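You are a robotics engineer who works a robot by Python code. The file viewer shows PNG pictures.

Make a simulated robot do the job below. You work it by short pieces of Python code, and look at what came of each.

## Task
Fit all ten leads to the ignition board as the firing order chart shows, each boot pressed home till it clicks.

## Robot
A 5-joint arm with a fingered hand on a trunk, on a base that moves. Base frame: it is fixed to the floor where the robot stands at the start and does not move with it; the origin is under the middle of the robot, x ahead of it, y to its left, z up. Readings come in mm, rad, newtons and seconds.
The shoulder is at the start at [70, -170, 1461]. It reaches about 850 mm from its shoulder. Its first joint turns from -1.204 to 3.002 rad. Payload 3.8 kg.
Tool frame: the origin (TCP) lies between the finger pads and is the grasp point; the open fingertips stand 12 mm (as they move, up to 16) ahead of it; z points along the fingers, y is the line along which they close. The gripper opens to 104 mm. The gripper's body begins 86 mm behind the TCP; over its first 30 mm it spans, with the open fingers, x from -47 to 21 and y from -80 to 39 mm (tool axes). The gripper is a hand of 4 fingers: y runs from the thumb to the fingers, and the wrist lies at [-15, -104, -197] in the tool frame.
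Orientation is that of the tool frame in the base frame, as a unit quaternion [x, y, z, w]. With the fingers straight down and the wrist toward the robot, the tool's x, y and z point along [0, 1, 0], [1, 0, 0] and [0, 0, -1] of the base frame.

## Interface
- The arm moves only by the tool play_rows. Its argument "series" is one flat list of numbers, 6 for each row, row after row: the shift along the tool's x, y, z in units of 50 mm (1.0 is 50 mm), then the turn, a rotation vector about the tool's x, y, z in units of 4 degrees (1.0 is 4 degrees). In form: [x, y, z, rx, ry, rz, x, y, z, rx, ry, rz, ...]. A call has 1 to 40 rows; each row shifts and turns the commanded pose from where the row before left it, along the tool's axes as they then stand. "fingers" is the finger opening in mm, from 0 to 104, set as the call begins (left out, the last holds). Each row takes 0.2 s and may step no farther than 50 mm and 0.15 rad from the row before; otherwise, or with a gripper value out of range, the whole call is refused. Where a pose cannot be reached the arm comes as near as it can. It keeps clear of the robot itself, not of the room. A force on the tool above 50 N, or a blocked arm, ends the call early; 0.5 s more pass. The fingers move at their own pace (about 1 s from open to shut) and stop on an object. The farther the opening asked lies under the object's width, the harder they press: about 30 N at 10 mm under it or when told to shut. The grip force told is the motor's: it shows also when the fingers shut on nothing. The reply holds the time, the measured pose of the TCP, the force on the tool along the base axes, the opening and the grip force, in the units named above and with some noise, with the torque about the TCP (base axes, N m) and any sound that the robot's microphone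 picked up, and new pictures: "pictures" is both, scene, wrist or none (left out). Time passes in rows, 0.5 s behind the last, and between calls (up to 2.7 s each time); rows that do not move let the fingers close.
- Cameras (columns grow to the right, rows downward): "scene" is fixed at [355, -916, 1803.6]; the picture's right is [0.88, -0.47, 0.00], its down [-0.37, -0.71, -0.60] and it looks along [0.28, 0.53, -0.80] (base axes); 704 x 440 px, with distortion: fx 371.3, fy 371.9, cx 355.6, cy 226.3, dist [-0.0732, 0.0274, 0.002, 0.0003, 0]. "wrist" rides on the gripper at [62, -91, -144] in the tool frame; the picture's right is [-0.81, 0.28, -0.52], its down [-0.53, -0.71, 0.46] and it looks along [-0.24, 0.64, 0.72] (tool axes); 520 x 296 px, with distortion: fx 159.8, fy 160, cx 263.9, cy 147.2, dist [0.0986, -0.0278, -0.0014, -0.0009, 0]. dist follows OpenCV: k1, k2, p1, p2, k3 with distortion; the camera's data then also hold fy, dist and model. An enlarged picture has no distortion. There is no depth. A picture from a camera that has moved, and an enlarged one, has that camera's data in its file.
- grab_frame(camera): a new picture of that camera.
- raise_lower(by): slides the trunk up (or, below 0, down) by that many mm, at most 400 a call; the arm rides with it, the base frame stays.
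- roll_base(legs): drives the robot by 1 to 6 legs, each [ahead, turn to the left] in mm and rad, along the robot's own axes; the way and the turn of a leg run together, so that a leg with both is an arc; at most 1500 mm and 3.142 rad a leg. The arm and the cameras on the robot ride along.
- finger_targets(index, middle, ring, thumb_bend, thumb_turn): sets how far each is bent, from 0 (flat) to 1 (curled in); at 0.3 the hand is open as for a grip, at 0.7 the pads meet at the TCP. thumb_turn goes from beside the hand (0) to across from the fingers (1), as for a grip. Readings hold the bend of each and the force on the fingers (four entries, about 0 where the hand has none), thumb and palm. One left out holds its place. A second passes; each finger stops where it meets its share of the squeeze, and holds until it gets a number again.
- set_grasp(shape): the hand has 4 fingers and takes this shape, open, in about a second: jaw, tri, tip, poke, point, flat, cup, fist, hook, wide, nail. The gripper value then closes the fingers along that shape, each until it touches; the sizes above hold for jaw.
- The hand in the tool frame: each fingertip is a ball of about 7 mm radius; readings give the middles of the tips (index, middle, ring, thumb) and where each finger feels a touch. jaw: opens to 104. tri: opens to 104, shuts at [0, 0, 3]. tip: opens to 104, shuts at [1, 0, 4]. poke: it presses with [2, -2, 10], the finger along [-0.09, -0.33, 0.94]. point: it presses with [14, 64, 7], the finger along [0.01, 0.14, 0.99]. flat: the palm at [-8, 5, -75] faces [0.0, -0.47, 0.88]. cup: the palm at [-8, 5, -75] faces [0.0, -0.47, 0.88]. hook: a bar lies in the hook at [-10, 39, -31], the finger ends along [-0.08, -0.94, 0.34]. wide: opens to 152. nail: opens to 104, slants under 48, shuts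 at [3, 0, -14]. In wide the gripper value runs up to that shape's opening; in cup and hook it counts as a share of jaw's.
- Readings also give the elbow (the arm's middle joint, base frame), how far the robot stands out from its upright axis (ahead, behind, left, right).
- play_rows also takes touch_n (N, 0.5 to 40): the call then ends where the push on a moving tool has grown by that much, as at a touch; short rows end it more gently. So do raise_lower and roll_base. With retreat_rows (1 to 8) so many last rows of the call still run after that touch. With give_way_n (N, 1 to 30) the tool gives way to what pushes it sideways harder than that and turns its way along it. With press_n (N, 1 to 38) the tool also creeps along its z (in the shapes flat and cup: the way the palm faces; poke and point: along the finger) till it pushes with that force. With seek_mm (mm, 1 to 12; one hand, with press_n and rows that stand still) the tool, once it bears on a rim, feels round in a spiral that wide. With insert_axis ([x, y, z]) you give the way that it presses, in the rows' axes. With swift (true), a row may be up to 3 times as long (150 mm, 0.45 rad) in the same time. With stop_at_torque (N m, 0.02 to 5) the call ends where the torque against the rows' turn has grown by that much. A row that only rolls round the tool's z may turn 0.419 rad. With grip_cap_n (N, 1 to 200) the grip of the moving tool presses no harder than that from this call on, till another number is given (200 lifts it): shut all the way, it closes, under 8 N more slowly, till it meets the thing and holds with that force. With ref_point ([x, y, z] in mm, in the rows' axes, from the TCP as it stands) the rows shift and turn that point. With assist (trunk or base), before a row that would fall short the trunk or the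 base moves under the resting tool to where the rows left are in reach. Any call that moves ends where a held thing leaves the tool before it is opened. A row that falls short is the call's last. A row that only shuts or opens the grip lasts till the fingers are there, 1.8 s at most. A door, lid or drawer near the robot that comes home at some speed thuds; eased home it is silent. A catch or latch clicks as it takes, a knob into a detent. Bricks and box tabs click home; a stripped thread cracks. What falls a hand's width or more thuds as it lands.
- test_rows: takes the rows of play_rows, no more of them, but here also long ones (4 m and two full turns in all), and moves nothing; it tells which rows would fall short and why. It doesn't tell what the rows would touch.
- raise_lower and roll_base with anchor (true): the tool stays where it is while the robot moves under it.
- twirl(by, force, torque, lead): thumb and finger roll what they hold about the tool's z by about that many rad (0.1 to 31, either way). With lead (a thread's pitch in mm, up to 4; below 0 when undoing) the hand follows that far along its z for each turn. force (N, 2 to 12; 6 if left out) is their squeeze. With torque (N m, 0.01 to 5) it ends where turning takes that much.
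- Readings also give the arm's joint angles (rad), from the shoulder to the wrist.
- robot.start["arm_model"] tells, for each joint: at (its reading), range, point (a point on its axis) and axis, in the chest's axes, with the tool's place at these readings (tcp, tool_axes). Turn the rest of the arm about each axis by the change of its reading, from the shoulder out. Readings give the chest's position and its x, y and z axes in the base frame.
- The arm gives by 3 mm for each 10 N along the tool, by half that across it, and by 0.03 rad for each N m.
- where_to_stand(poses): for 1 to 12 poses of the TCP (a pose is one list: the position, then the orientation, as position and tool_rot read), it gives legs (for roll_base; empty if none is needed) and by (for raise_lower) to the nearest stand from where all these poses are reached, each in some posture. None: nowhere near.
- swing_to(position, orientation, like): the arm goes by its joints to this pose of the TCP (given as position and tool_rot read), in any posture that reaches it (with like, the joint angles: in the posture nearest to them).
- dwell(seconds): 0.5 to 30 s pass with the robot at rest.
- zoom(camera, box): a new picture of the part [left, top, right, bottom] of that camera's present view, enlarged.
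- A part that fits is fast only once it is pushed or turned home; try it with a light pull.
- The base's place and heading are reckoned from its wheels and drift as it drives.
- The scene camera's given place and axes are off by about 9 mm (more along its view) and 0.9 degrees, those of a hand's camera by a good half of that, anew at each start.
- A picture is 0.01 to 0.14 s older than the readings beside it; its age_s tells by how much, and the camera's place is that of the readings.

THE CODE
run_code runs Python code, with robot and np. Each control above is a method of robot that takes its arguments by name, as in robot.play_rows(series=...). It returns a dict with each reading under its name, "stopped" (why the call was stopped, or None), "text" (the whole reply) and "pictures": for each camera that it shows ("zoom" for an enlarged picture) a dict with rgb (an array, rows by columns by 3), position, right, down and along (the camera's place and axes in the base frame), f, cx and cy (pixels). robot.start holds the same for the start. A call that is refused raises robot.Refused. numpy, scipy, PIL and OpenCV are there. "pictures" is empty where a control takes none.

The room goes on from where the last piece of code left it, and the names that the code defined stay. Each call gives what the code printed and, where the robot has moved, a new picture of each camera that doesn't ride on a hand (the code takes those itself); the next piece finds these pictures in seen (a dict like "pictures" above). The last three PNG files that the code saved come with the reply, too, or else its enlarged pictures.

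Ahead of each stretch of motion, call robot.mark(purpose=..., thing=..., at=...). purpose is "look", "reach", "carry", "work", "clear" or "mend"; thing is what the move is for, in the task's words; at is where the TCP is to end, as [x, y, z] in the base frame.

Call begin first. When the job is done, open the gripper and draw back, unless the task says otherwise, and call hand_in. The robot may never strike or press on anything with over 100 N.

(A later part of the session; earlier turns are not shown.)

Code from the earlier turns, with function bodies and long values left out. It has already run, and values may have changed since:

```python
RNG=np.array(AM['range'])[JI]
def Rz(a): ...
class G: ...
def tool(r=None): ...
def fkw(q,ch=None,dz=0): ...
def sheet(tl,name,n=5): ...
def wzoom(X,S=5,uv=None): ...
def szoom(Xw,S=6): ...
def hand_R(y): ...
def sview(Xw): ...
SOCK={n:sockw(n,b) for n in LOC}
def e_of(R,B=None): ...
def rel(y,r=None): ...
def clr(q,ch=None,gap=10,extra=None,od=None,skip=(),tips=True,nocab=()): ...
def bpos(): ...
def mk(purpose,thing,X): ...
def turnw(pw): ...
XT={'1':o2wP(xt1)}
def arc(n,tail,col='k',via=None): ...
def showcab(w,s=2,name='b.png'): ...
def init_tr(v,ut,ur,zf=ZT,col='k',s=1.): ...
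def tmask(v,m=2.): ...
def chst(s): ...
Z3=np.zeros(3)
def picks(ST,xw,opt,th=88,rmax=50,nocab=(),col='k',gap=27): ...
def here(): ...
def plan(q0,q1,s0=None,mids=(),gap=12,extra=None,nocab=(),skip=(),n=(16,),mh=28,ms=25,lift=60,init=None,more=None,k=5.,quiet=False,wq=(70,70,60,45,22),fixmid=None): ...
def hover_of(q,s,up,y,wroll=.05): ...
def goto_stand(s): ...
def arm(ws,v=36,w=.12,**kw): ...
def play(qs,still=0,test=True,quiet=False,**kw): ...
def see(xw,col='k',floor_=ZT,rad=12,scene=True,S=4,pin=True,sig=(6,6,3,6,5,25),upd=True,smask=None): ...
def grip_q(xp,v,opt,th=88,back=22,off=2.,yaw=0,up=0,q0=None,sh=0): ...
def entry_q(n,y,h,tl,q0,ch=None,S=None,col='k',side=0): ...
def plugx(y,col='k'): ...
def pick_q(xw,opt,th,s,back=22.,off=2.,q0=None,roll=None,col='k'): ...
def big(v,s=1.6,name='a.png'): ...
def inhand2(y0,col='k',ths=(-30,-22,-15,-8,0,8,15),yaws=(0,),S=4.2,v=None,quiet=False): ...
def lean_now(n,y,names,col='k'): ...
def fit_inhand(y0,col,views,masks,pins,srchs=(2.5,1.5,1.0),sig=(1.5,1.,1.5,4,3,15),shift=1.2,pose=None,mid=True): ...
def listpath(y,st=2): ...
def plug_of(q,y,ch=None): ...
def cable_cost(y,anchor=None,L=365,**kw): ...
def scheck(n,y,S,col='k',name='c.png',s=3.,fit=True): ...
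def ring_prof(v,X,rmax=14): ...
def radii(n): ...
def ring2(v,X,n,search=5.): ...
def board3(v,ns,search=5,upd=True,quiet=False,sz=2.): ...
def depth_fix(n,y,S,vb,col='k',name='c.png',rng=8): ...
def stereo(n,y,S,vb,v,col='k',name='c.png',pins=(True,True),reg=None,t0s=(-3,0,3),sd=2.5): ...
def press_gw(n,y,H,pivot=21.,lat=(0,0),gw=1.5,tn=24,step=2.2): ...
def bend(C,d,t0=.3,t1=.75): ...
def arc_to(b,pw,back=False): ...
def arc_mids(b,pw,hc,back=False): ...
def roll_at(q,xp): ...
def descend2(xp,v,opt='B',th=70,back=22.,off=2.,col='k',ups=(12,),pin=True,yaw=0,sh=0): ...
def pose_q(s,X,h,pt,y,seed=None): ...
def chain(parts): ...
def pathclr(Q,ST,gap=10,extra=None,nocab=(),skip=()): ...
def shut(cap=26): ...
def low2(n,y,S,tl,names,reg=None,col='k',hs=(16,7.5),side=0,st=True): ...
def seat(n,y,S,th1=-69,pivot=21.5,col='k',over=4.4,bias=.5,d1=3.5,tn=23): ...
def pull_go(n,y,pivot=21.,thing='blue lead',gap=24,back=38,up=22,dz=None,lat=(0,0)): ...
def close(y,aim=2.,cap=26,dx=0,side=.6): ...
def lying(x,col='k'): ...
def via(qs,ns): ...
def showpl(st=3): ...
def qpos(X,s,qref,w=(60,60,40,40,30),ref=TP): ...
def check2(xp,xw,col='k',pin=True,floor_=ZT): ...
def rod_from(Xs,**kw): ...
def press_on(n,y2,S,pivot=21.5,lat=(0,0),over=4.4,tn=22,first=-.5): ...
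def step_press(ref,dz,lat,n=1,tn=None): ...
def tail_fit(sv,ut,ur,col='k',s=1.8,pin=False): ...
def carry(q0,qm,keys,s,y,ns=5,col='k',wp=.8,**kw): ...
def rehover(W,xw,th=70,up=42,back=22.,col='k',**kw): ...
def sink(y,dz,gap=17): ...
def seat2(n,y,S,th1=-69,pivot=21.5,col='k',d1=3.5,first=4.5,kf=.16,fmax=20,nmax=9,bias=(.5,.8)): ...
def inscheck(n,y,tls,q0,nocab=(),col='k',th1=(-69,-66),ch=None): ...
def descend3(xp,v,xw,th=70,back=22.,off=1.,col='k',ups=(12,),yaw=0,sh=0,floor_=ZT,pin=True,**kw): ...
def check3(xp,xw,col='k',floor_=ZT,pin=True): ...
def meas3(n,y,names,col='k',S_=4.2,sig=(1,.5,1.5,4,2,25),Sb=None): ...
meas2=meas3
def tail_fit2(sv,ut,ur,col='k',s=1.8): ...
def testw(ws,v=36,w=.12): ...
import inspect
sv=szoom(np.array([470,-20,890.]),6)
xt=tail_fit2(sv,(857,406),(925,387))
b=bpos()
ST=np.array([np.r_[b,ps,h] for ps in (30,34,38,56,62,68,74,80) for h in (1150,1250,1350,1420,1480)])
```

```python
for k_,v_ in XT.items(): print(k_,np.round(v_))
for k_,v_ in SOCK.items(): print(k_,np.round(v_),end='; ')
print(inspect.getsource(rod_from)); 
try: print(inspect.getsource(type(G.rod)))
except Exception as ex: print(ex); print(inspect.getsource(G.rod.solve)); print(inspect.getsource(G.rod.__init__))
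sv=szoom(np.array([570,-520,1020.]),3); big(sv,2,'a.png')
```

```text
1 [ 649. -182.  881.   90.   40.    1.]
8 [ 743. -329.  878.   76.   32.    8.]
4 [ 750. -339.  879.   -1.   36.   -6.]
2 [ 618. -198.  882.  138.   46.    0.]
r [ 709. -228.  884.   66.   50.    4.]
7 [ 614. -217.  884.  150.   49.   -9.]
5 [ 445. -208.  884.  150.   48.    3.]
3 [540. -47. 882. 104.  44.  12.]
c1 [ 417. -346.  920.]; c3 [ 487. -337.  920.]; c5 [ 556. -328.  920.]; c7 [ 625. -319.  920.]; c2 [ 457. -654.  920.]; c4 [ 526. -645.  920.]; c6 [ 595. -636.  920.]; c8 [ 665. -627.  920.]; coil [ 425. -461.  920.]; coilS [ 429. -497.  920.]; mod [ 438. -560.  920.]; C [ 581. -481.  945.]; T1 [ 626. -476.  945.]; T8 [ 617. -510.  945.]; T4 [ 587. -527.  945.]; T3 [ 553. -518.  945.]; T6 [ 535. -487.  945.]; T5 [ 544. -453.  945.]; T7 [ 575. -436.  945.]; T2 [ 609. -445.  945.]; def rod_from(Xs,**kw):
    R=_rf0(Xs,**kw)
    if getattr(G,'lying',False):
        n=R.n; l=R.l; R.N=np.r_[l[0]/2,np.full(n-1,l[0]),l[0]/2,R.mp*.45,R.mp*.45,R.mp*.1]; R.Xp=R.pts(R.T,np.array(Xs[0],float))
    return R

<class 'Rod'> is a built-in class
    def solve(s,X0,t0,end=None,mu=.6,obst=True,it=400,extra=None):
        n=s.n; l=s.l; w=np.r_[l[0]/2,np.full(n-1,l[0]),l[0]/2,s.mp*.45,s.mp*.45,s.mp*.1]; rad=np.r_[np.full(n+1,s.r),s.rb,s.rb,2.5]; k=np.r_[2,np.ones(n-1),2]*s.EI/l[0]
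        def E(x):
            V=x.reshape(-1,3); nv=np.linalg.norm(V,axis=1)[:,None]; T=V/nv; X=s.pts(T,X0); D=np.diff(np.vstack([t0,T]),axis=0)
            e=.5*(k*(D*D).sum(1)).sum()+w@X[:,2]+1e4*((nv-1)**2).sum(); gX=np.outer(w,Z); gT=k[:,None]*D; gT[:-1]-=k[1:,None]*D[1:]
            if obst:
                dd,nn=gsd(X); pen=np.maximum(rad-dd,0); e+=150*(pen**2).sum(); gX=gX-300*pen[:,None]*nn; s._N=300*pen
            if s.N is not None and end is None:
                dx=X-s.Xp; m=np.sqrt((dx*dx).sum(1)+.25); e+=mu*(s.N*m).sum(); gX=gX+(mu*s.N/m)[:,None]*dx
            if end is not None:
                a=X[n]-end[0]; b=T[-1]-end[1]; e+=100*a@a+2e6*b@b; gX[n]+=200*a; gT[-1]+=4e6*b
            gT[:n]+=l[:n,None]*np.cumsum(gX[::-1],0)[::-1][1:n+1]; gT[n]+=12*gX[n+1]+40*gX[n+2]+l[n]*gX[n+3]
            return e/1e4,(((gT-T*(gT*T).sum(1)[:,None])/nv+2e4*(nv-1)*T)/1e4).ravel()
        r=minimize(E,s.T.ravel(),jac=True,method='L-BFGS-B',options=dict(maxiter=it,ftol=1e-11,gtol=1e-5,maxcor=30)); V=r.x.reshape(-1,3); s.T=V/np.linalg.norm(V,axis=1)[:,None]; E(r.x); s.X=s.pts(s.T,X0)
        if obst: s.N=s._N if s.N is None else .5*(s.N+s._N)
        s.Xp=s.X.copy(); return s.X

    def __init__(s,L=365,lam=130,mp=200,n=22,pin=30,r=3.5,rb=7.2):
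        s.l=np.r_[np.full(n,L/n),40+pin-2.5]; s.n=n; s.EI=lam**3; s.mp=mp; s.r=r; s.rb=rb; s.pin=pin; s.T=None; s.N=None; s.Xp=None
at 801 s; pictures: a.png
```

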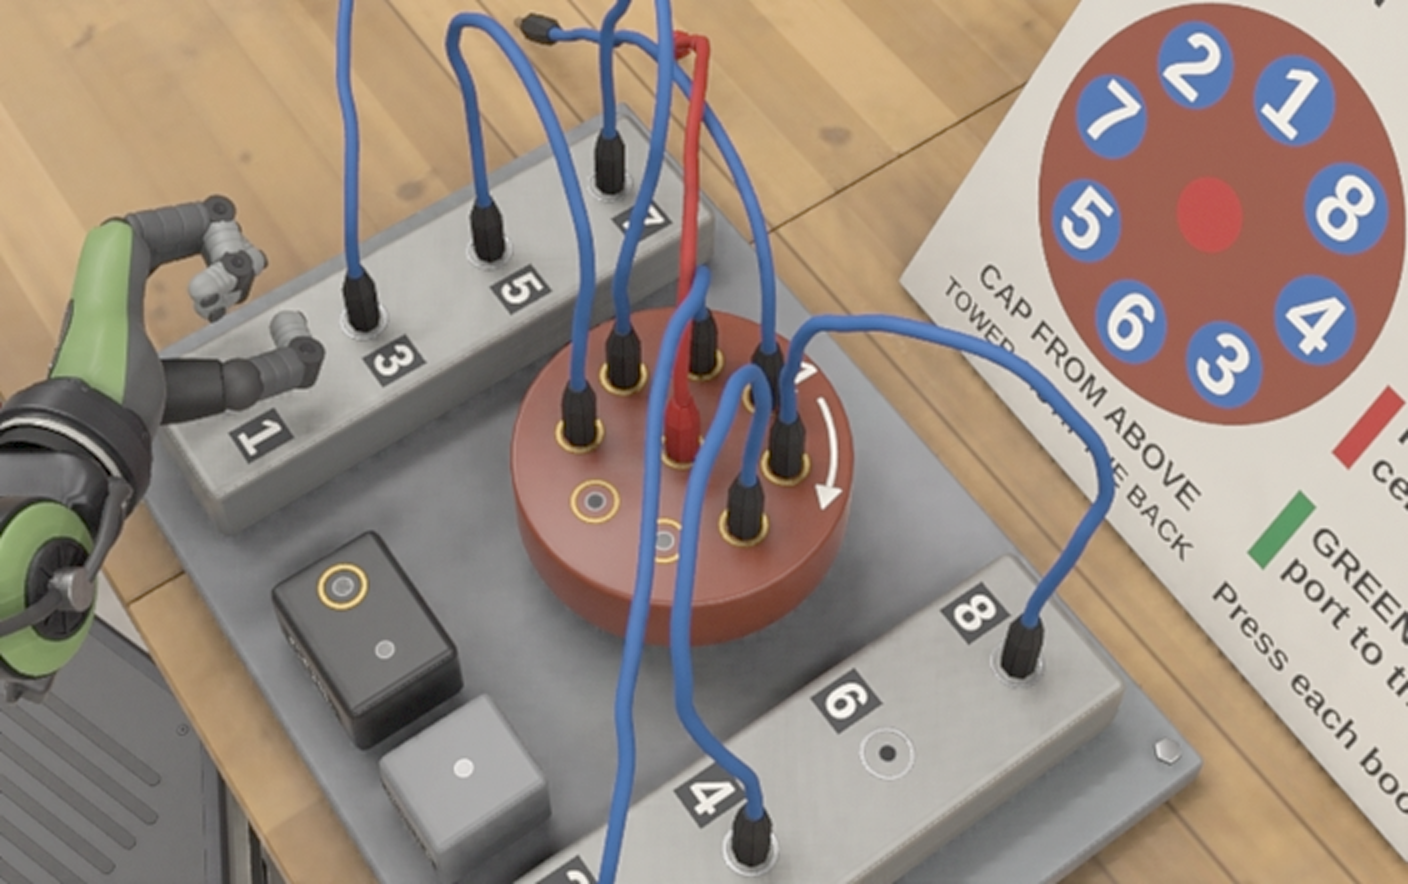

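```python
for ps in (26.5,29,31,33):
  for th in (62,68):
    s=np.r_[b,ps,1479.]; qg,yy,ro=pick_q(xt,'B',th,s,off=1.); 
    if qg[3]<-1: continue
    qh=hover_of(qg,s,32,yy); print(ps,th,round(ro),qg.round(2),qh.round(2),clr(qg,chst(s),26,od=Z3),clr(qh,chst(s),26,od=Z3))
    testw([(G.q+qh)/2+[0,.05,0,0,0],qh,qg])
```

```text
26.5 62 45 [-0.23 -0.15  1.33  0.15 -0.56] [-0.32 -0.19  1.5   0.06 -0.6 ] ((10.5, 'th1', 'table'), (0.4, 'ring1', '3')) ((35.6, 'th1', 'table'), (24.8, 'idx0', '3'))
13 would fall short: row 8, 9, 10, 11 (row 8: the arm would meet the robot's body; short by 4.0 mm and 0.017 rad; another posture of the arm reaches the last pose; with assist the robot looks for a place from which the rows are in reach)
fingertips at the last po
26.5 68 51 [-0.21 -0.16  1.23  0.35 -0.66] [-0.31 -0.2   1.4   0.26 -0.7 ] ((8.7, 'th1', 'table'), (4.4, 'ring1', '3')) ((30.9, 'th1', 'table'), (25.4, 'idx0', '3'))
12 would fall short: row 8, 9, 10 (row 8: the arm would meet the robot's body; short by 34.0 mm and 0.105 rad; another posture of the arm reaches the last pose; with assist the robot looks for a place from which the rows are in reach)
fingertips at the last pose,
29 62 48 [-0.24 -0.11  1.32  0.21 -0.53] [-0.33 -0.15  1.49  0.13 -0.56] ((9.5, 'th1', 'table'), (0.4, 'ring1', '3')) ((33.8, 'th1', 'table'), (24.8, 'idx0', '3'))
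12 would fall short: row 8, 9, 10 (row 8: the arm would meet the robot's body; short by 7.0 mm and 0.017 rad; another posture of the arm reaches the last pose; with assist the robot looks for a place from which the rows are in reach)
fingertips at the last pose, 
29 68 54 [-0.22 -0.11  1.21  0.41 -0.63] [-0.32 -0.16  1.38  0.33 -0.66] ((7.7, 'th1', 'table'), (4.3, 'ring1', '3')) ((28.8, 'th1', 'table'), (25.5, 'idx0', '3'))
12 would fall short: row 8, 9, 10 (row 8: the arm would meet the robot's body; short by 16.0 mm and 0.052 rad; another posture of the arm reaches the last pose; with assist the robot looks for a place from which the rows are in reach)
fingertips at the last pose,
31 62 51 [-0.25 -0.08  1.3   0.27 -0.5 ] [-0.34 -0.11  1.47  0.19 -0.53] ((8.6, 'th1', 'table'), (0.4, 'ring1', '3')) ((32.1, 'th1', 'table'), (24.8, 'idx0', '3'))
12 would fall short: row 9, 10 (row 9: the arm would meet the robot's body; short by 25.0 mm and 0.07 rad; another posture of the arm reaches the last pose; with assist the robot looks for a place from which the rows are in reach)
fingertips at the last pose, as 
31 68 57 [-0.22 -0.08  1.19  0.47 -0.6 ] [-0.33 -0.12  1.36  0.39 -0.63] ((6.8, 'th1', 'table'), (4.3, 'ring1', '3')) ((27.1, 'th1', 'table'), (25.5, 'idx0', '3'))
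11 would fall short: row 8, 9 (row 8: the arm would meet the robot's body; short by 25.0 mm and 0.07 rad; another posture of the arm reaches the last pose; with assist the robot looks for a place from which the rows are in reach)
fingertips at the last pose, as n
33 62 54 [-0.25 -0.04  1.28  0.33 -0.48] [-0.35 -0.07  1.45  0.26 -0.5 ] ((7.7, 'th1', 'table'), (0.3, 'ring1', '3')) ((30.3, 'th1', 'table'), (24.9, 'idx0', '3'))
12 would fall short: row 9, 10 (row 9: the arm would meet the robot's body; short by 6.0 mm and 0.017 rad; another posture of the arm reaches the last pose; with assist the robot looks for a place from which the rows are in reach)
fingertips at the last pose, as 
33 68 60 [-0.22 -0.05  1.16  0.54 -0.58] [-0.33 -0.08  1.33  0.47 -0.61] ((5.8, 'cam', 'table'), (4.3, 'ring1', '3')) ((25.2, 'th1', 'table'), (25.6, 'idx0', '3'))
11 would fall short: row 8, 9 (row 8: the arm would meet the robot's body; short by 6.0 mm and 0.017 rad; another posture of the arm reaches the last pose; with assist the robot looks for a place from which the rows are in reach)
fingertips at the last pose, as n
at 801 s; pictures: scene
```

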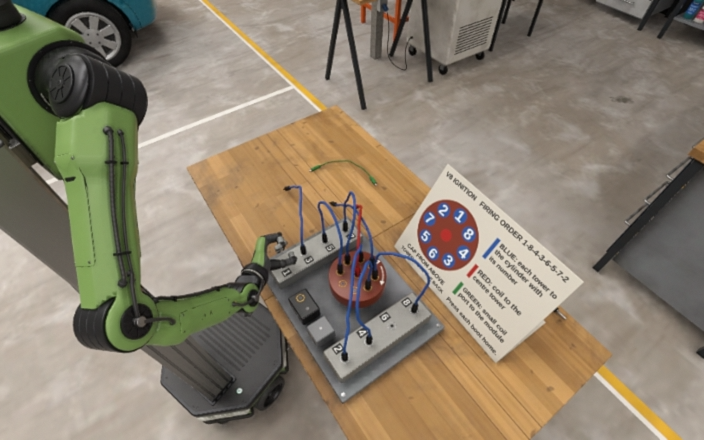

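```python
sP=np.r_[b,64.,1479.]; qg,yy,ro=pick_q(xt,'B',68,sP,off=1.); qh=hover_of(qg,sP,34,yy); print(round(ro),qg.round(2),qh.round(2),clr(qg,chst(sP),26,od=Z3),clr(qh,chst(sP),26,od=Z3))
W=plan(G.q,qh,here(),[sP],gap=26,n=(4,14),lift=0); showpl(2)
```

```text
-34 [-0.05  0.36  1.48 -1.73  1.03] [-0.02  0.39  1.54 -1.79  1.01] ((14.3, 'idx1', 'table'), (4.2, 'mid1', '3')) ((42.6, 'idx1', 'table'), (27.2, 'th0', '3'))
cost 1575 hard 27 th1 @4 soft 24 idx0 @14 top 968 len 135
[  27. 1479.] [ 459. -337.  968.] [ 0.93  0.11 -0.36] [-0.87  0.53  1.66  0.57 -0.96]
[  27. 1479.] [ 456. -325.  955.] [ 0.86 -0.02 -0.52] [-0.88  0.49  1.82  0.23 -0.9 ]
[  27. 1479.] [ 451. -316.  946.] [ 0.72 -0.17 -0.68] [-0.85  0.44  1.96 -0.13 -0.77]
[  32. 1479.] [ 462. -284.  946.] [ 0.73 -0.1  -0.68] [-0.85  0.44  1.96 -0.13 -0.77]
[  37. 1479.] [ 470. -252.  946.] [ 0.73 -0.04 -0.68] [-0.85  0.44  1.96 -0.13 -0.77]
[  42. 1479.] [ 475. -219.  946.] [ 0.74  0.03 -0.68] [-0.85  0.44  1.96 -0.13 -0.77]
[  47. 1479.] [ 477. -186.  946.] [ 0.73  0.09 -0.68] [-0.85  0.44  1.96 -0.13 -0.77]
[  52. 1479.] [ 476. -153.  946.] [ 0.72  0.15 -0.68] [-0.85  0.44  1.96 -0.13 -0.77]
[  57. 1479.] [ 472. -119.  946.] [ 0.7   0.21 -0.68] [-0.85  0.44  1.96 -0.13 -0.77]
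[  62. 1479.] [466. -87. 946.] [ 0.68  0.27 -0.68] [-0.85  0.44  1.96 -0.13 -0.77]
[  64. 1479.] [470. -67. 939.] [ 0.61  0.18 -0.77] [-0.81  0.44  1.99 -0.29 -0.58]
[  64. 1479.] [487. -61. 929.] [ 0.44 -0.04 -0.9 ] [-0.69  0.45  2.01 -0.6  -0.19]
[  64. 1479.] [503. -57. 922.] [ 0.21 -0.2  -0.96] [-0.56  0.44  1.99 -0.89  0.19]
[  64. 1479.] [517. -54. 918.] [ 0.01 -0.27 -0.96] [-0.44  0.43  1.93 -1.15  0.5 ]
[  64. 1479.] [530. -52. 915.] [-0.14 -0.31 -0.94] [-0.31  0.41  1.85 -1.38  0.72]
[  64. 1479.] [541. -53. 914.] [-0.26 -0.34 -0.9 ] [-0.19  0.4   1.75 -1.57  0.86]
[  64. 1479.] [550. -55. 914.] [-0.37 -0.37 -0.85] [-0.07  0.39  1.61 -1.73  0.96]
[  64. 1479.] [553. -57. 915.] [-0.42 -0.38 -0.82] [-0.02  0.39  1.54 -1.79  1.01]
at 801 s; pictures: none, as the robot has not moved
```

```python
mk('reach','free boot of the cylinder 3 lead',xt[:3])
r=arm(list(W[0]),fingers=27); assert not r['stopped']
goto_stand(sP); print(here())
W1=rehover(W[1],xt,68) if False else W[1]
r=arm(list(W1),v=30,still=1); assert not r['stopped']
xp,v=see(xt)
```

```text
t 802.9 stop None pos [ 444.7 -323.1  946.5] F [-0.2, -0.5, -0.1] M [-0.01, -0.02, 0.01] gap 26.7 grip 0.0 hc 1479.0 psi 26.5 
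t 805.3 stop None pos [453.5 -67.3 947.2] F [-0.3, 0.5, -0.7] M [0.03, 0.02, 0.01] gap 26.7 grip 0.0 hc 1479.0 psi 65.3 
[  95.13 -178.76   64.83 1479.  ]
t 810.2 stop None pos [543.3 -53.7 914.5] F [-0.5, -0.5, -1.7] M [0.01, 0.02, 0.02] gap 26.7 grip 0.1 hc 1479.0 psi 65.3 
fit [531.08 -50.07 883.03 103.86  43.2   11.83] sd [0.  0.2 0.4 0.1 1.  1.1] shift [] [130] 0.1
fit [531.08 -50.02 883.21 103.87  43.79  11.22] sd [0.  0.2 0.2 0.1 0.3 0.8] shift [-0.03  0.14  0.04] [122, 66] 0.11
moved [-0.4  0.5  1.  -0.3 -0.1 -0.3]
at 810 s; pictures: scene, a.png
```

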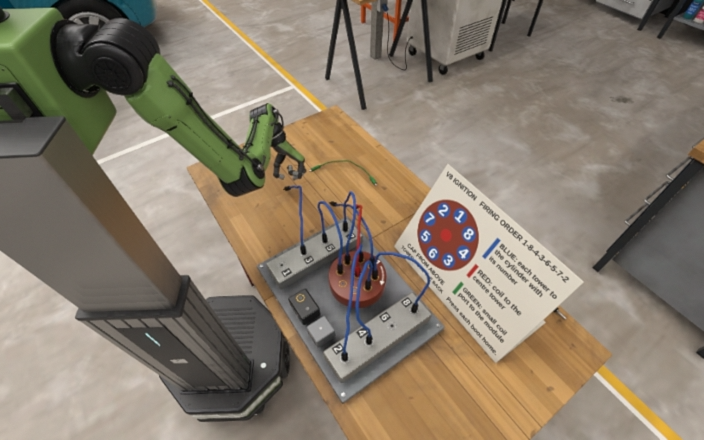

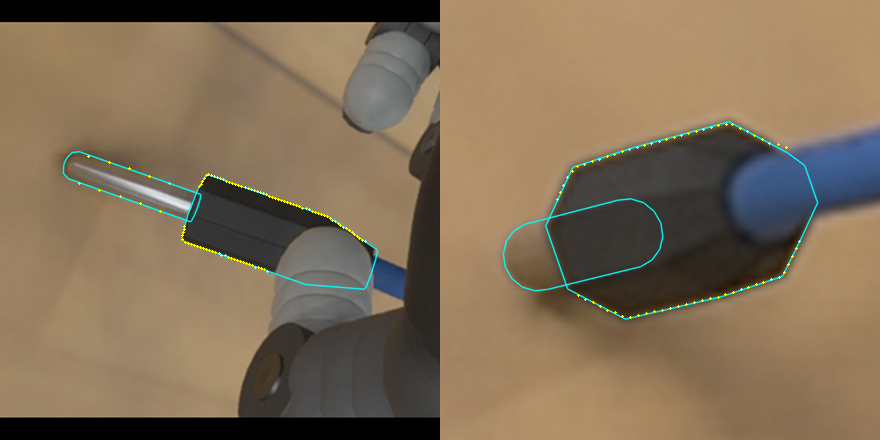

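```python
x,y=descend3(xp,v,xt,th=68,off=0.5,ups=(14,))
```

```text
[-0.07  0.38  1.5  -1.72  1.04] roll -31.3 ((16.2, 'idx1', 'table'), (6.6, 'mid1', '3'))
t 811.4 stop None pos [531.5 -71.9 886.7] F [0.3, -0.1, -0.6] M [0.01, -0.02, -0.02] gap 26.7 grip 0.0 hc 1479.0 psi 65.3 
[0.0, 0.1, 0.1, 0.0, 0.0, 0.0]
fit [530.69 -50.83 883.68 103.56  43.35  12.02] sd [0.  0.1 0.2 0.1 0.3 0.8] shift [0.11 0.41 0.37] [136, 58] 0.16
[ 22.05  -1.3   -6.23 -68.78   0.15   0.  ]
   index back 20.7 boot outward by -1.0 side 22.0
   middle back 43.1 boot outward by 27.9 side -2.3
   thumb back 21.8 boot outward by 0.5 side -20.0
at 811 s; pictures: scene, c.png
```

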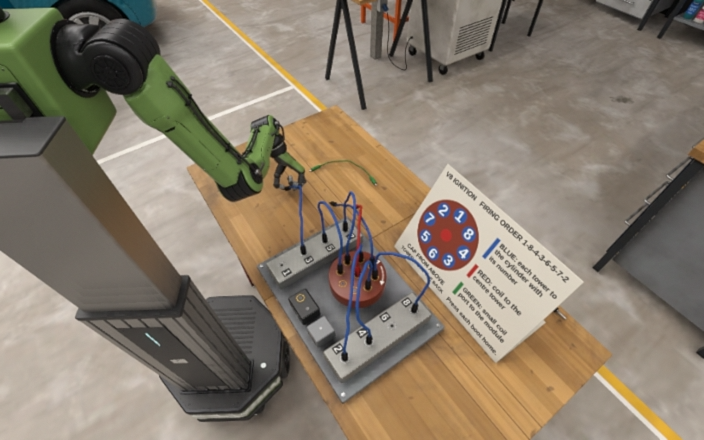

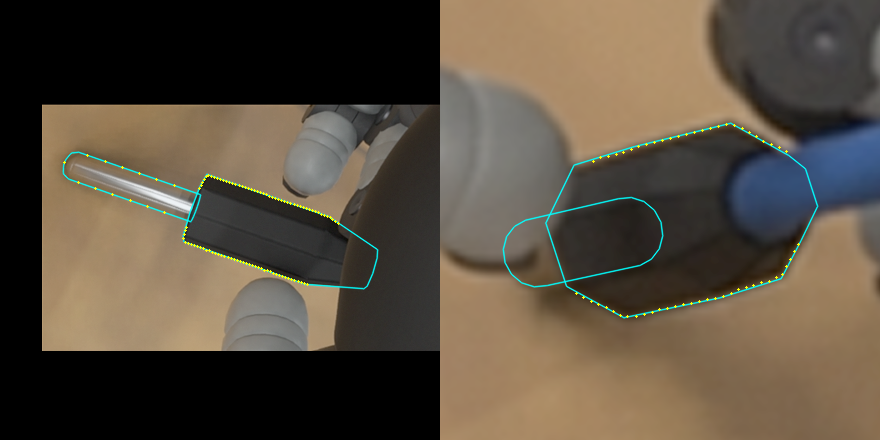

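```python
r=close(y,aim=-.4)
y=inhand2(y,ths=(-8,0,8)); rel(y)
```

```text
t 812.9 stop None pos [530.5 -73.7 887.5] F [-0.7, -0.2, 1.0] M [-0.01, 0.02, -0.01] gap 9.4 grip 12.5 hc 1479.0 psi 65.3 {'mean force': [-0.15, 0.11, 0.08], 'touch': [[4.8, 7.3, -15.7], None, None, [4.3, -7.4, -16.6]]}
   [18.2, 0.0, 0.0, 0.0, 19.4, 0.1] [[4.0, 9.8, -14.2], [-8.2, -4.3, -50.7], [-24.7, -7.6, -59.1], [3.3, -13.8, -16.4]] [0.75, 0.96, 0.98, 0.5, 1.0]
in hand [ 24.   -1.  -12.7 -70.1   1.7  -3.2] ([66], 0.21)
   index back 18.9 boot outward by -5.4 side 11.4
   middle back 43.2 boot outward by 24.8 side -2.0
   thumb back 21.0 boot outward by -3.6 side -12.1
at 813 s; pictures: scene, a.png
```

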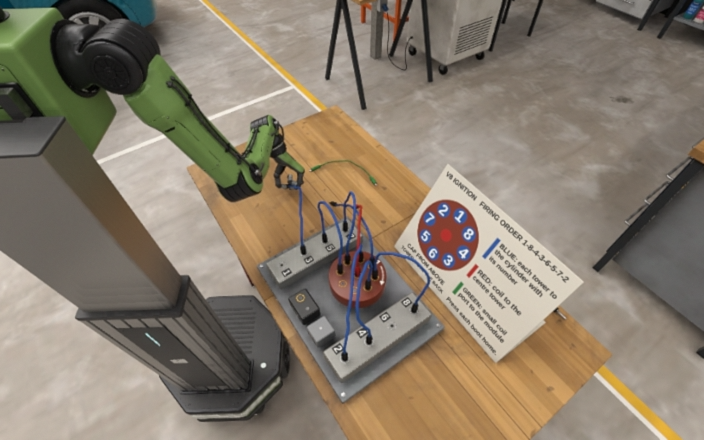

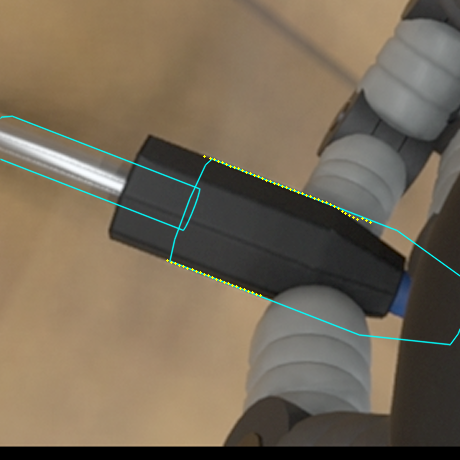

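```python
y1=y.copy(); y1[:3]+=7*hand_R(y)[:,0]+np.array([-1.5,0,4])
p,R=tool(); v=wzoom(p+R@np.array([26,0,-10]),4.0)
yy,sh,n,res=fit_inhand(y1,'k',[v],[tmask(v)],[True],sig=(3,.5,3,5,3,25),srchs=(3,2,1.4,1,.7)); t1=G.tl; print(yy.round(1),n,res); rel(yy)
x2,y2_=check3(np.r_[p+R@yy[:3],x[3:]],xt); sheet(t1,'a.png'); print(G.last['finger_force'],G.last['touch'])
```

```text
[ 32.8  -1.4 -10.5 -71.6   0.4  -2.2] [155] 0.15
   index back 28.4 boot outward by -5.5 side 11.4
   middle back 51.6 boot outward by 25.3 side -2.5
   thumb back 29.9 boot outward by -3.6 side -12.2
fit [532.01 -39.85 882.75 101.47  40.92  26.64] sd [0.  0.1 0.2 0.1 0.4 0.9] shift [0.19 0.82 0.82] [129, 33] 0.19
[ 32.69  -1.3  -10.17 -71.69   0.16   0.  ]
   index back 28.5 boot outward by -5.2 side 11.2
   middle back 51.6 boot outward by 25.6 side -2.9
   thumb back 29.9 boot outward by -3.3 side -12.4
12.5 [[4.8, 7.3, -15.7], None, None, [4.3, -7.4, -16.6]]
at 813 s; pictures: c.png, a.png
```

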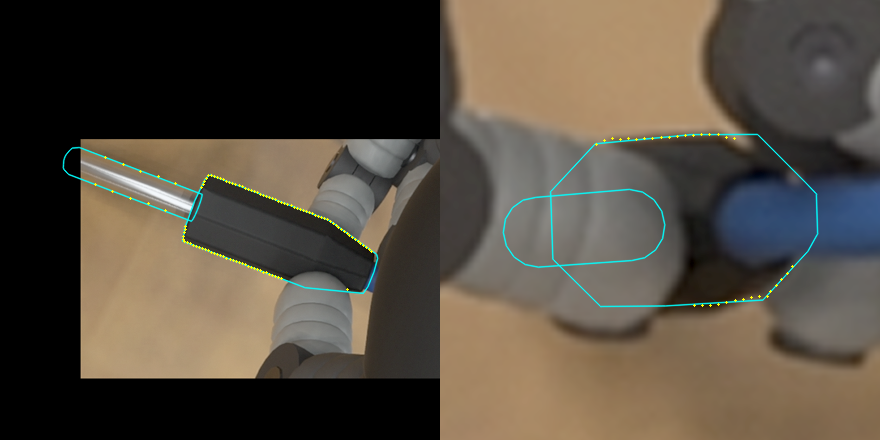

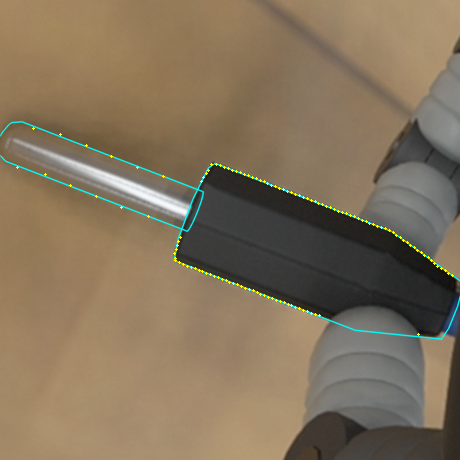

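```python
mk('mend','free boot of the cylinder 3 lead',tool()[0]+[1,8,0])
xt2=x2.copy(); xt2[:3]=Rz(G.od[2]/1000)@x2[:3]+[G.od[0],G.od[1],0]
qn=grip_q(x2,G.v,'B',th=70,back=21.,off=1.); print((qn-G.q).round(3))
r=play([G.q,G.q,(G.q+qn)/2,qn],fingers=24,still=1,test=False)
x,y=check3(x2,xt2)
```

```text
[ 0.02 -0.01 -0.02  0.01  0.02]
t 814.8 stop None pos [531.  -60.3 886.4] F [-0.6, 0.5, -0.5] M [0.0, -0.01, 0.03] gap 24.2 grip 0.1 hc 1479.0 psi 65.3 
fit [531.86 -38.67 882.97  93.07  41.26  31.33] sd [0.  0.1 0.2 0.1 0.3 0.6] shift [-1.11 -0.26 -0.41] [113, 57] 0.24
[ 21.15   0.44  -4.57 -72.71   5.59   0.  ]
   index back 19.6 boot outward by 3.8 side 20.6
   middle back 41.3 boot outward by 31.2 side -0.9
   thumb back 23.0 boot outward by 3.4 side -17.7
at 815 s; pictures: scene, c.png
```

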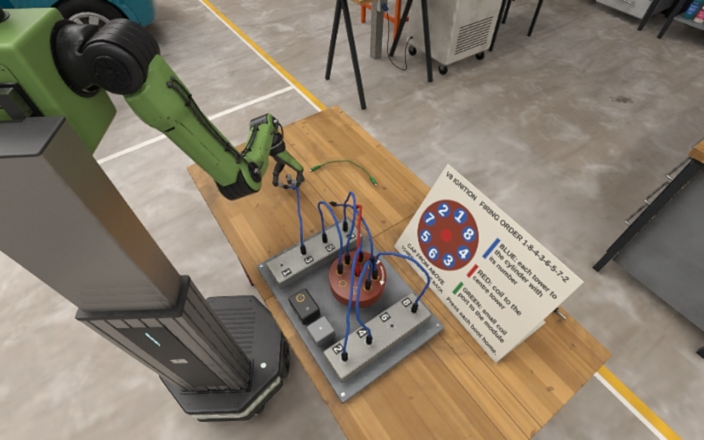

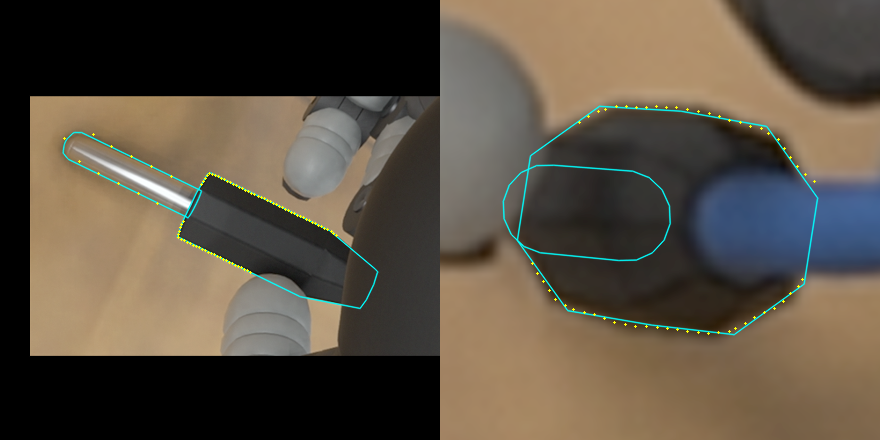

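```python
r=close(y,aim=.2,dx=1.5)
p,R=tool(); v=wzoom(p+R@np.array([24,0,-10]),4.0); best=None
for d in (0,4,8):
    y1=y.copy(); y1[2]-=3.; y1[0]-=1.5; y1[:3]+=d*hand_R(y)[:,0]
    o=fit_inhand(y1,'k',[v],[tmask(v)],[True],sig=(3,.5,3,5,4,25),srchs=(3,2,1.4,1,.7)); sc=o[2][0]/(.35+o[3])
    if best is None or sc>best[0]: best=(sc,o,G.tl)
y=best[1][0]; sheet(best[2],'a.png'); print(y.round(1),best[1][2:]); rel(y)
```

```text
t 816.2 stop None pos [528.5 -60.5 883.8] F [-0.1, 0.7, -0.2] M [-0.05, 0.0, -0.04] gap 9.9 grip 26.6 hc 1479.0 psi 65.3 {'mean force': [-0.09, 0.19, 0.07], 'touch': [[3.1, 7.7, -12.6], None, None, [3.1, -8.0, -13.7]]}
   [21.8, 0.0, 0.1, 0.0, 21.9, 0.0] [[2.9, 11.2, -14.3], [-8.2, -4.2, -51.8], [-25.5, -6.7, -59.7], [2.8, -13.1, -16.1]] [0.74, 0.97, 0.98, 0.5, 1.0]
[ 20.3   0.1  -9.  -73.9   2.2  -1.3] ([118], 0.15)
   index back 17.8 boot outward by 0.2 side 11.8
   middle back 39.4 boot outward by 33.1 side -2.8
   thumb back 19.3 boot outward by 1.9 side -12.5
at 816 s; pictures: scene, a.png
```

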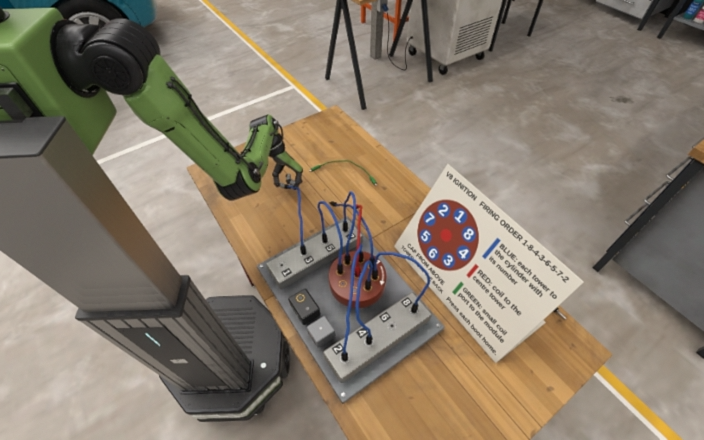

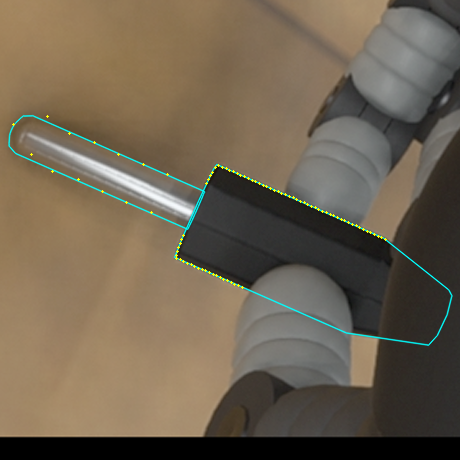

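```python
b=bpos(); G.cab3=G.cab.pop('3')
for ps in (23,25,27):
    s=np.r_[b,ps,1479.]; print('psi',ps); inscheck('T3',y,(-4,4),[-0.63,0.83,1.02,0.99,-0.66],ch=chst(s),th1=(-72,-66))
```

```text
psi 23
-4 [(22, 15, (17.7, 'idx2', 'boot T5')), (7.5, 12, (9.8, 'idx2', 'boot T5')), (-4.5, 9, (7.7, 'idx2', 'boot T5'))]
4 [(22, 15, (8.7, 'cam', 'boot c2')), (7.5, 12, (13.0, 'idx2', 'boot T5')), (-4.5, 9, (9.7, 'idx2', 'boot T5'))]
-72 [(-12, 8, ((6.7, 'idx2', 'boot T5'), (9.5, 'flange', '2'))), (-20, 6, ((5.3, 'idx2', 'boot T5'), (12.8, 'flange', '2'))), (-30, 4, ((4.5, 'idx2', 'cap'), (18.0, 'flange', '2')))]
-66 [(-12, 8, ((6.9, 'idx2', 'boot T5'), (6.9, 'palm3', '2'))), (-20, 6, ((5.2, 'idx2', 'boot T5'), (9.6, 'flange', '2'))), (-30, 3, ((4.3, 'idx2', 'boot T5'), (14.1, 'flange', '2')))]
psi 25
-4 [(22, 18, (19.0, 'idx2', 'boot T5')), (7.5, 15, (11.1, 'idx2', 'boot T5')), (-4.5, 12, (8.6, 'idx2', 'boot T5'))]
4 [(22, 18, (3.8, 'cam', 'boot c2')), (7.5, 15, (6.4, 'cam', 'boot c2')), (-4.5, 12, (11.0, 'cam', 'boot c2'))]
-72 [(-12, 11, ((8.0, 'idx2', 'boot T5'), (3.3, 'flange', '2'))), (-20, 9, ((6.5, 'idx2', 'boot T5'), (6.6, 'flange', '2'))), (-30, 7, ((4.5, 'idx2', 'cap'), (11.5, 'flange', '2')))]
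-66 [(-12, 11, ((8.4, 'idx2', 'boot T5'), (1.3, 'flange', '2'))), (-20, 9, ((6.5, 'idx2', 'boot T5'), (3.2, 'flange', '2'))), (-30, 6, ((5.5, 'idx2', 'boot T5'), (7.4, 'flange', '2')))]
psi 27
-4 [(22, 21, (18.0, 'cam', 'boot c2')), (7.5, 17, (7.4, 'cam', 'boot c2')), (-4.5, 14, (5.7, 'cam', 'boot c2'))]
4 [(22, 20, (0.6, 'cam', 'boot c2')), (7.5, 17, (0.7, 'cam', 'boot c2')), (-4.5, 14, (5.0, 'cam', 'boot c2'))]
-72 [(-12, 14, ((8.5, 'cam', 'boot c2'), (-2.2, 'flange', '2'))), (-20, 12, ((7.8, 'idx2', 'boot T5'), (0.7, 'flange', '2'))), (-30, 10, ((4.5, 'idx2', 'cap'), (5.6, 'flange', '2')))]
-66 [(-12, 14, ((9.9, 'idx2', 'boot T5'), (-4.0, 'flange', '2'))), (-20, 12, ((8.0, 'idx2', 'boot T5'), (-2.6, 'flange', '2'))), (-30, 9, ((5.5, 'idx2', 'cap'), (1.2, 'flange', '2')))]
at 816 s; pictures: none, as the robot has not moved
```

```python
sA=here(); sB=np.r_[b,23.5,1479.]; q0=G.q.copy()
qT,e=entry_q('T3',y,24,-4,[-0.63,0.83,1.02,0.99,-0.66],ch=chst(sB)); print(qT.round(2),e)
for X,h,pt in (((400,-350,1010),90,80),((400,-350,1000),120,70),((405,-340,1000),100,65)):
    for q in pose_q(sB,X,h,pt,y,seed=qT)[:2]: print(q.round(2),plug_of(q,y,chst(sA))[:5].round(),'e',round(e_of(fkw(q,chst(sB))[1])),clr(q,chst(sB),od=Z3))
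```

```text
[-0.72  0.99  1.15  1.03 -0.67] 16.704415957065915
[-1.    0.65  1.72  0.83 -0.99] [ 438. -107. 1010.  131.   80.] e 11 ((94.8, 'th0', 'boot c3'), (141.7, 'th1', '5'))
[-0.97  0.65  1.69  0.83 -0.75] [ 438. -107. 1000.  161.   70.] e 5 ((81.0, 'th1', 'bankL'), (139.0, 'th1', '5'))
[-0.9   0.54  1.6   0.97 -0.76] [ 435.  -96. 1000.  141.   65.] e -3 ((77.2, 'th1', 'bankL'), (141.7, 'th1', '5'))
at 816 s; pictures: none, as the robot has not moved
```

```python
qm=pose_q(sB,(402,-352,1005),105,76,y,seed=qT)[0]; print(qm.round(2))
Q1=carry(q0,qm,[((497,-62,945),112,56)],sA,y,ns=7)
for q in Q1[::2]: print(plug_of(q,y,chst(sA))[:5].round(),q.round(2),'e %.0f'%e_of(fkw(q,chst(sA))[1]))
testw(Q1[1:])
Q2=carry(qm,qT,[((420,-440,1030),120,85),((485,-502,1022),180,86)],sB,y,ns=5,mh=30,ms=20)
for q in Q2[::2]: print(plug_of(q,y,chst(sB))[:5].round(),q.round(2),'e %.0f'%e_of(fkw(q,chst(sB))[1]),clr(q,chst(sB),od=Z3,extra=plugx(y)))
ST=np.array([sA+(sB-sA)*t for t in np.linspace(0,1,12)]); print(pathclr(np.array([qm]*12),ST,extra=plugx(y)))
```

```text
[-0.98  0.65  1.69  0.86 -0.89]
cost 9565 hard 14 plug @1 soft 63 wrist @13 top 1022 len 179
[542. -34. 883.  96.  38.] [-0.05  0.36  1.47 -1.7   1.06] e -109
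[531. -43. 902. 106.  32.] [-0.22  0.4   1.72 -1.56  0.96] e -94
[518. -50. 922. 124.  27.] [-0.43  0.47  1.91 -1.27  0.76] e -68
[501. -56. 938. 156.  31.] [-0.64  0.57  2.   -0.79  0.34] e -24
[ 484.  -66.  952. -171.   50.] [-0.82  0.66  1.96 -0.19 -0.23] e 19
[ 470.  -77.  970. -161.   69.] [-0.91  0.69  1.84  0.32 -0.65] e 41
[455. -91. 989. 173.  77.] [-0.95  0.67  1.74  0.65 -0.83] e 48
[ 440. -107. 1005.  146.   76.] [-0.98  0.65  1.69  0.86 -0.89] e 49
28 every row is in reach
fingertips at the last pose, as now bent (base frame): [[426.0, -107.0, 1024.0], [423.0, -146.0, 1042.0], [427.0, -152.0, 1060.0], [445.0, -122.0, 1020.0]]
cost 1514 hard 23 plug @14 soft 10 palm3 @14 top 1046 len 252
[ 402. -352. 1005.  105.   76.] [-0.98  0.65  1.69  0.86 -0.89] e 8 ((55.5, 'plug', 'bankL'), (137.7, 'th1', '5'))
[ 406. -386. 1017.  101.   79.] [-1.01  0.8   1.6   1.01 -0.91] e 18 ((67.0, 'plug', 'bankL'), (119.9, 'th1', '5'))
[ 413. -417. 1026.  103.   82.] [-1.02  0.93  1.52  1.13 -0.91] e 27 ((78.6, 'plug', 'bankL'), (106.4, 'th1', '5'))
[ 425. -446. 1029.  115.   84.] [-1.02  1.01  1.43  1.21 -0.89] e 32 ((78.8, 'plug', 'coil'), (94.0, 'cam', '2'))
[ 446. -473. 1028.  135.   86.] [-0.99  1.06  1.34  1.25 -0.85] e 33 ((74.7, 'cam', 'boot c2'), (69.4, 'cam', '2'))
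[ 473. -494. 1023.  165.   87.] [-0.93  1.07  1.26  1.24 -0.8 ] e 31 ((55.8, 'plug', 'cap'), (43.3, 'th2', '2'))
[ 502. -507. 1013. -173.   87.] [-0.85  1.04  1.21  1.18 -0.75] e 27 ((36.3, 'plug', 'cap'), (22.6, 'th2', '2'))
[ 533. -515. 1001. -163.   87.] [-0.76  1.    1.17  1.09 -0.7 ] e 20 ((22.6, 'plug', 'cap'), (10.0, 'palm3', '2'))
hard 42 cam @2 soft 64 elbow @0
at 816 s; pictures: scene
```

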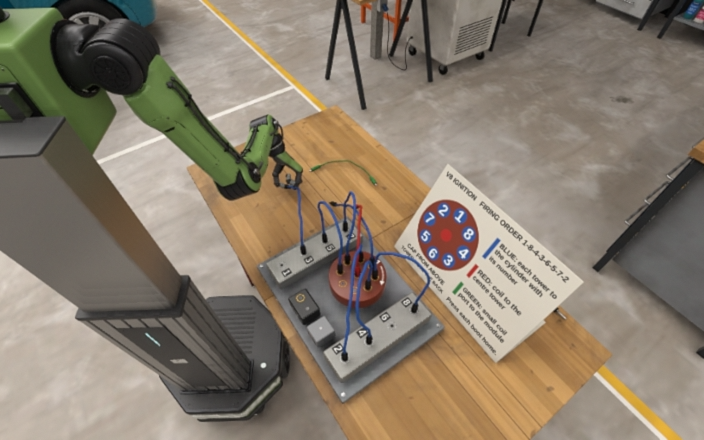

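```python
mk('carry','blue lead from cylinder 3 to tower 3',fkw(qT,chst(sB))[0])
r=arm(list(Q1[1:]),v=26); assert not r['stopped']
turnw(23.5); print(here())
y=inhand2(y,ths=(-15,-8,0,8,15)); rel(y)
sv=szoom(np.array([480,-400,1040.]),3); big(sv,1.6,'b.png')
```

```text
t 822.3 stop None pos [ 441.8 -101.  1020.2] F [0.2, -0.2, 0.0] M [0.0, 0.0, -0.01] gap 9.2 grip 26.0 hc 1479.0 psi 65.3 {'touch': [[2.2, 6.6, -12.0], None, None, [3.0, -8.3, -14.3]]}
t 824.7 stop None pos [ 408.5 -359.2 1020.8] F [-0.6, -0.1, -0.6] M [-0.02, 0.0, 0.02] gap 9.1 grip 26.1 hc 1479.0 psi 23.7 {'touch': [[1.9, 5.4, -10.8], None, None, [1.6, -8.6, -13.2]]}
[  95.65 -178.34   23.78 1479.  ]
in hand [ 19.2  -0.8  -5.7 -71.5  -2.1  -8.1] ([75], 0.28)
   index back 17.7 boot outward by 3.2 side 11.9
   middle back 42.2 boot outward by 42.4 side -2.0
   thumb back 18.9 boot outward by 4.3 side -12.5
at 825 s; pictures: scene, a.png, b.png
```

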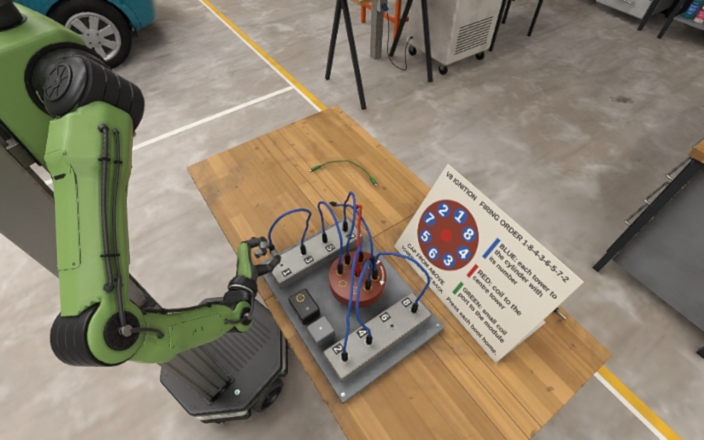

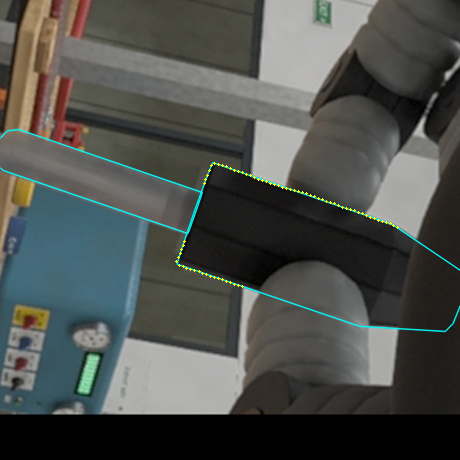

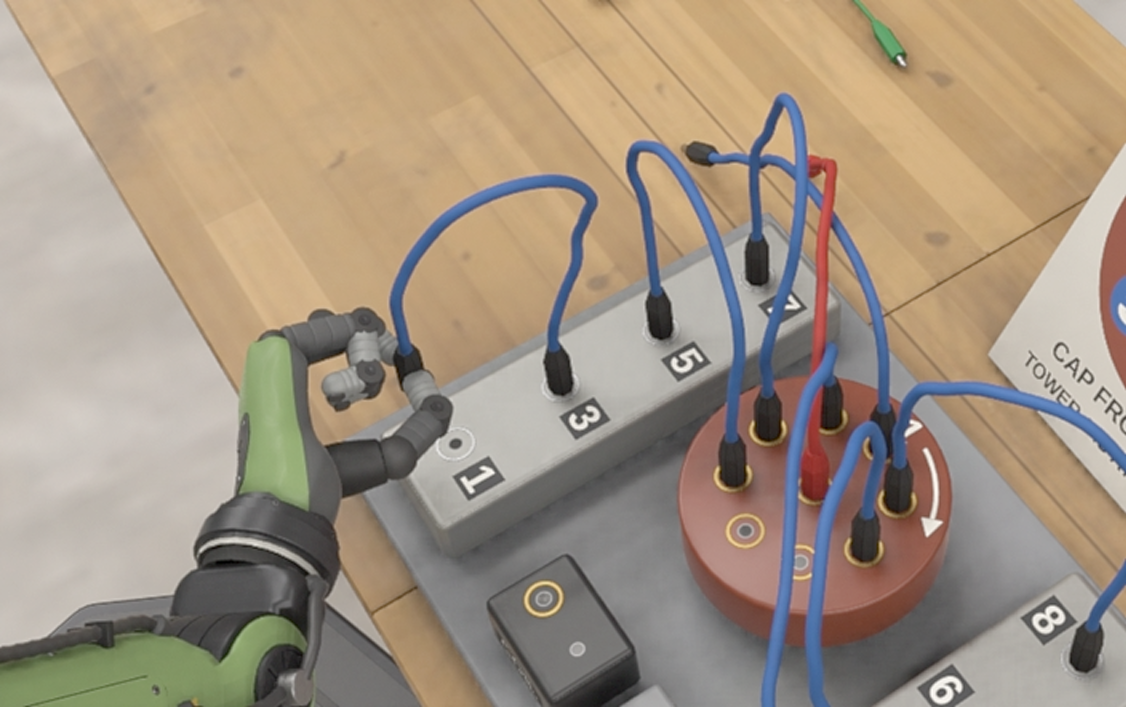

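```python
qT2,e=entry_q('T3',y,24,-3,qT); print(qT2.round(2),e,clr(qT2,extra=plugx(y)))
Q2b=Q2+np.linspace(0,1,len(Q2))[:,None]**2*(qT2-Q2[-1])
r=arm(list(Q2b[1:]),v=20,still=1); assert not r['stopped']
y=inhand2(y,ths=(-15,-8,0,8,15)); rel(y)
y,S=meas2('T3',y,['T3','T6']); big(G.vb,1.6,'c.png')
sv=szoom(np.array([520,-470,1020.]),3.2); big(sv,1.6,'b.png')
```

```text
[-0.7   0.98  1.12  1.07 -0.59] 13.586794009867956 ((17.9, 'plug', 'cap'), (-5.1, 'palm3', '2'))
t 828.1 stop None pos [ 557.1 -520.3 1011.3] F [-0.5, -0.3, -0.4] M [0.01, -0.01, 0.0] gap 9.1 grip 25.5 hc 1479.1 psi 23.8 {'touch': [[1.0, 6.7, -11.0], None, None, [2.5, -9.0, -14.6]]}
in hand [ 19.2  -0.8  -5.7 -68.8   1.6 -19.3] ([76], 0.13)
   index back 18.1 boot outward by 1.6 side 12.3
   middle back 44.1 boot outward by 40.4 side 0.7
   thumb back 18.4 boot outward by 2.8 side -13.0
board [-1.8 -0.6  0.   2.9  1.5 -1.1] [('T3', np.float64(0.43), np.float64(2.0), 0.1), ('T6', np.float64(0.42), np.float64(1.5), 0.1)]
y [ 19.3  -0.8  -5.8 -69.2   1.4 -19.1] [73] 0.15 ball-S [ 1.   3.5 23.2] dir [-0.03  0.06 -1.  ] Sz 0.8
at 828 s; pictures: scene, a.png, c.png, b.png
```

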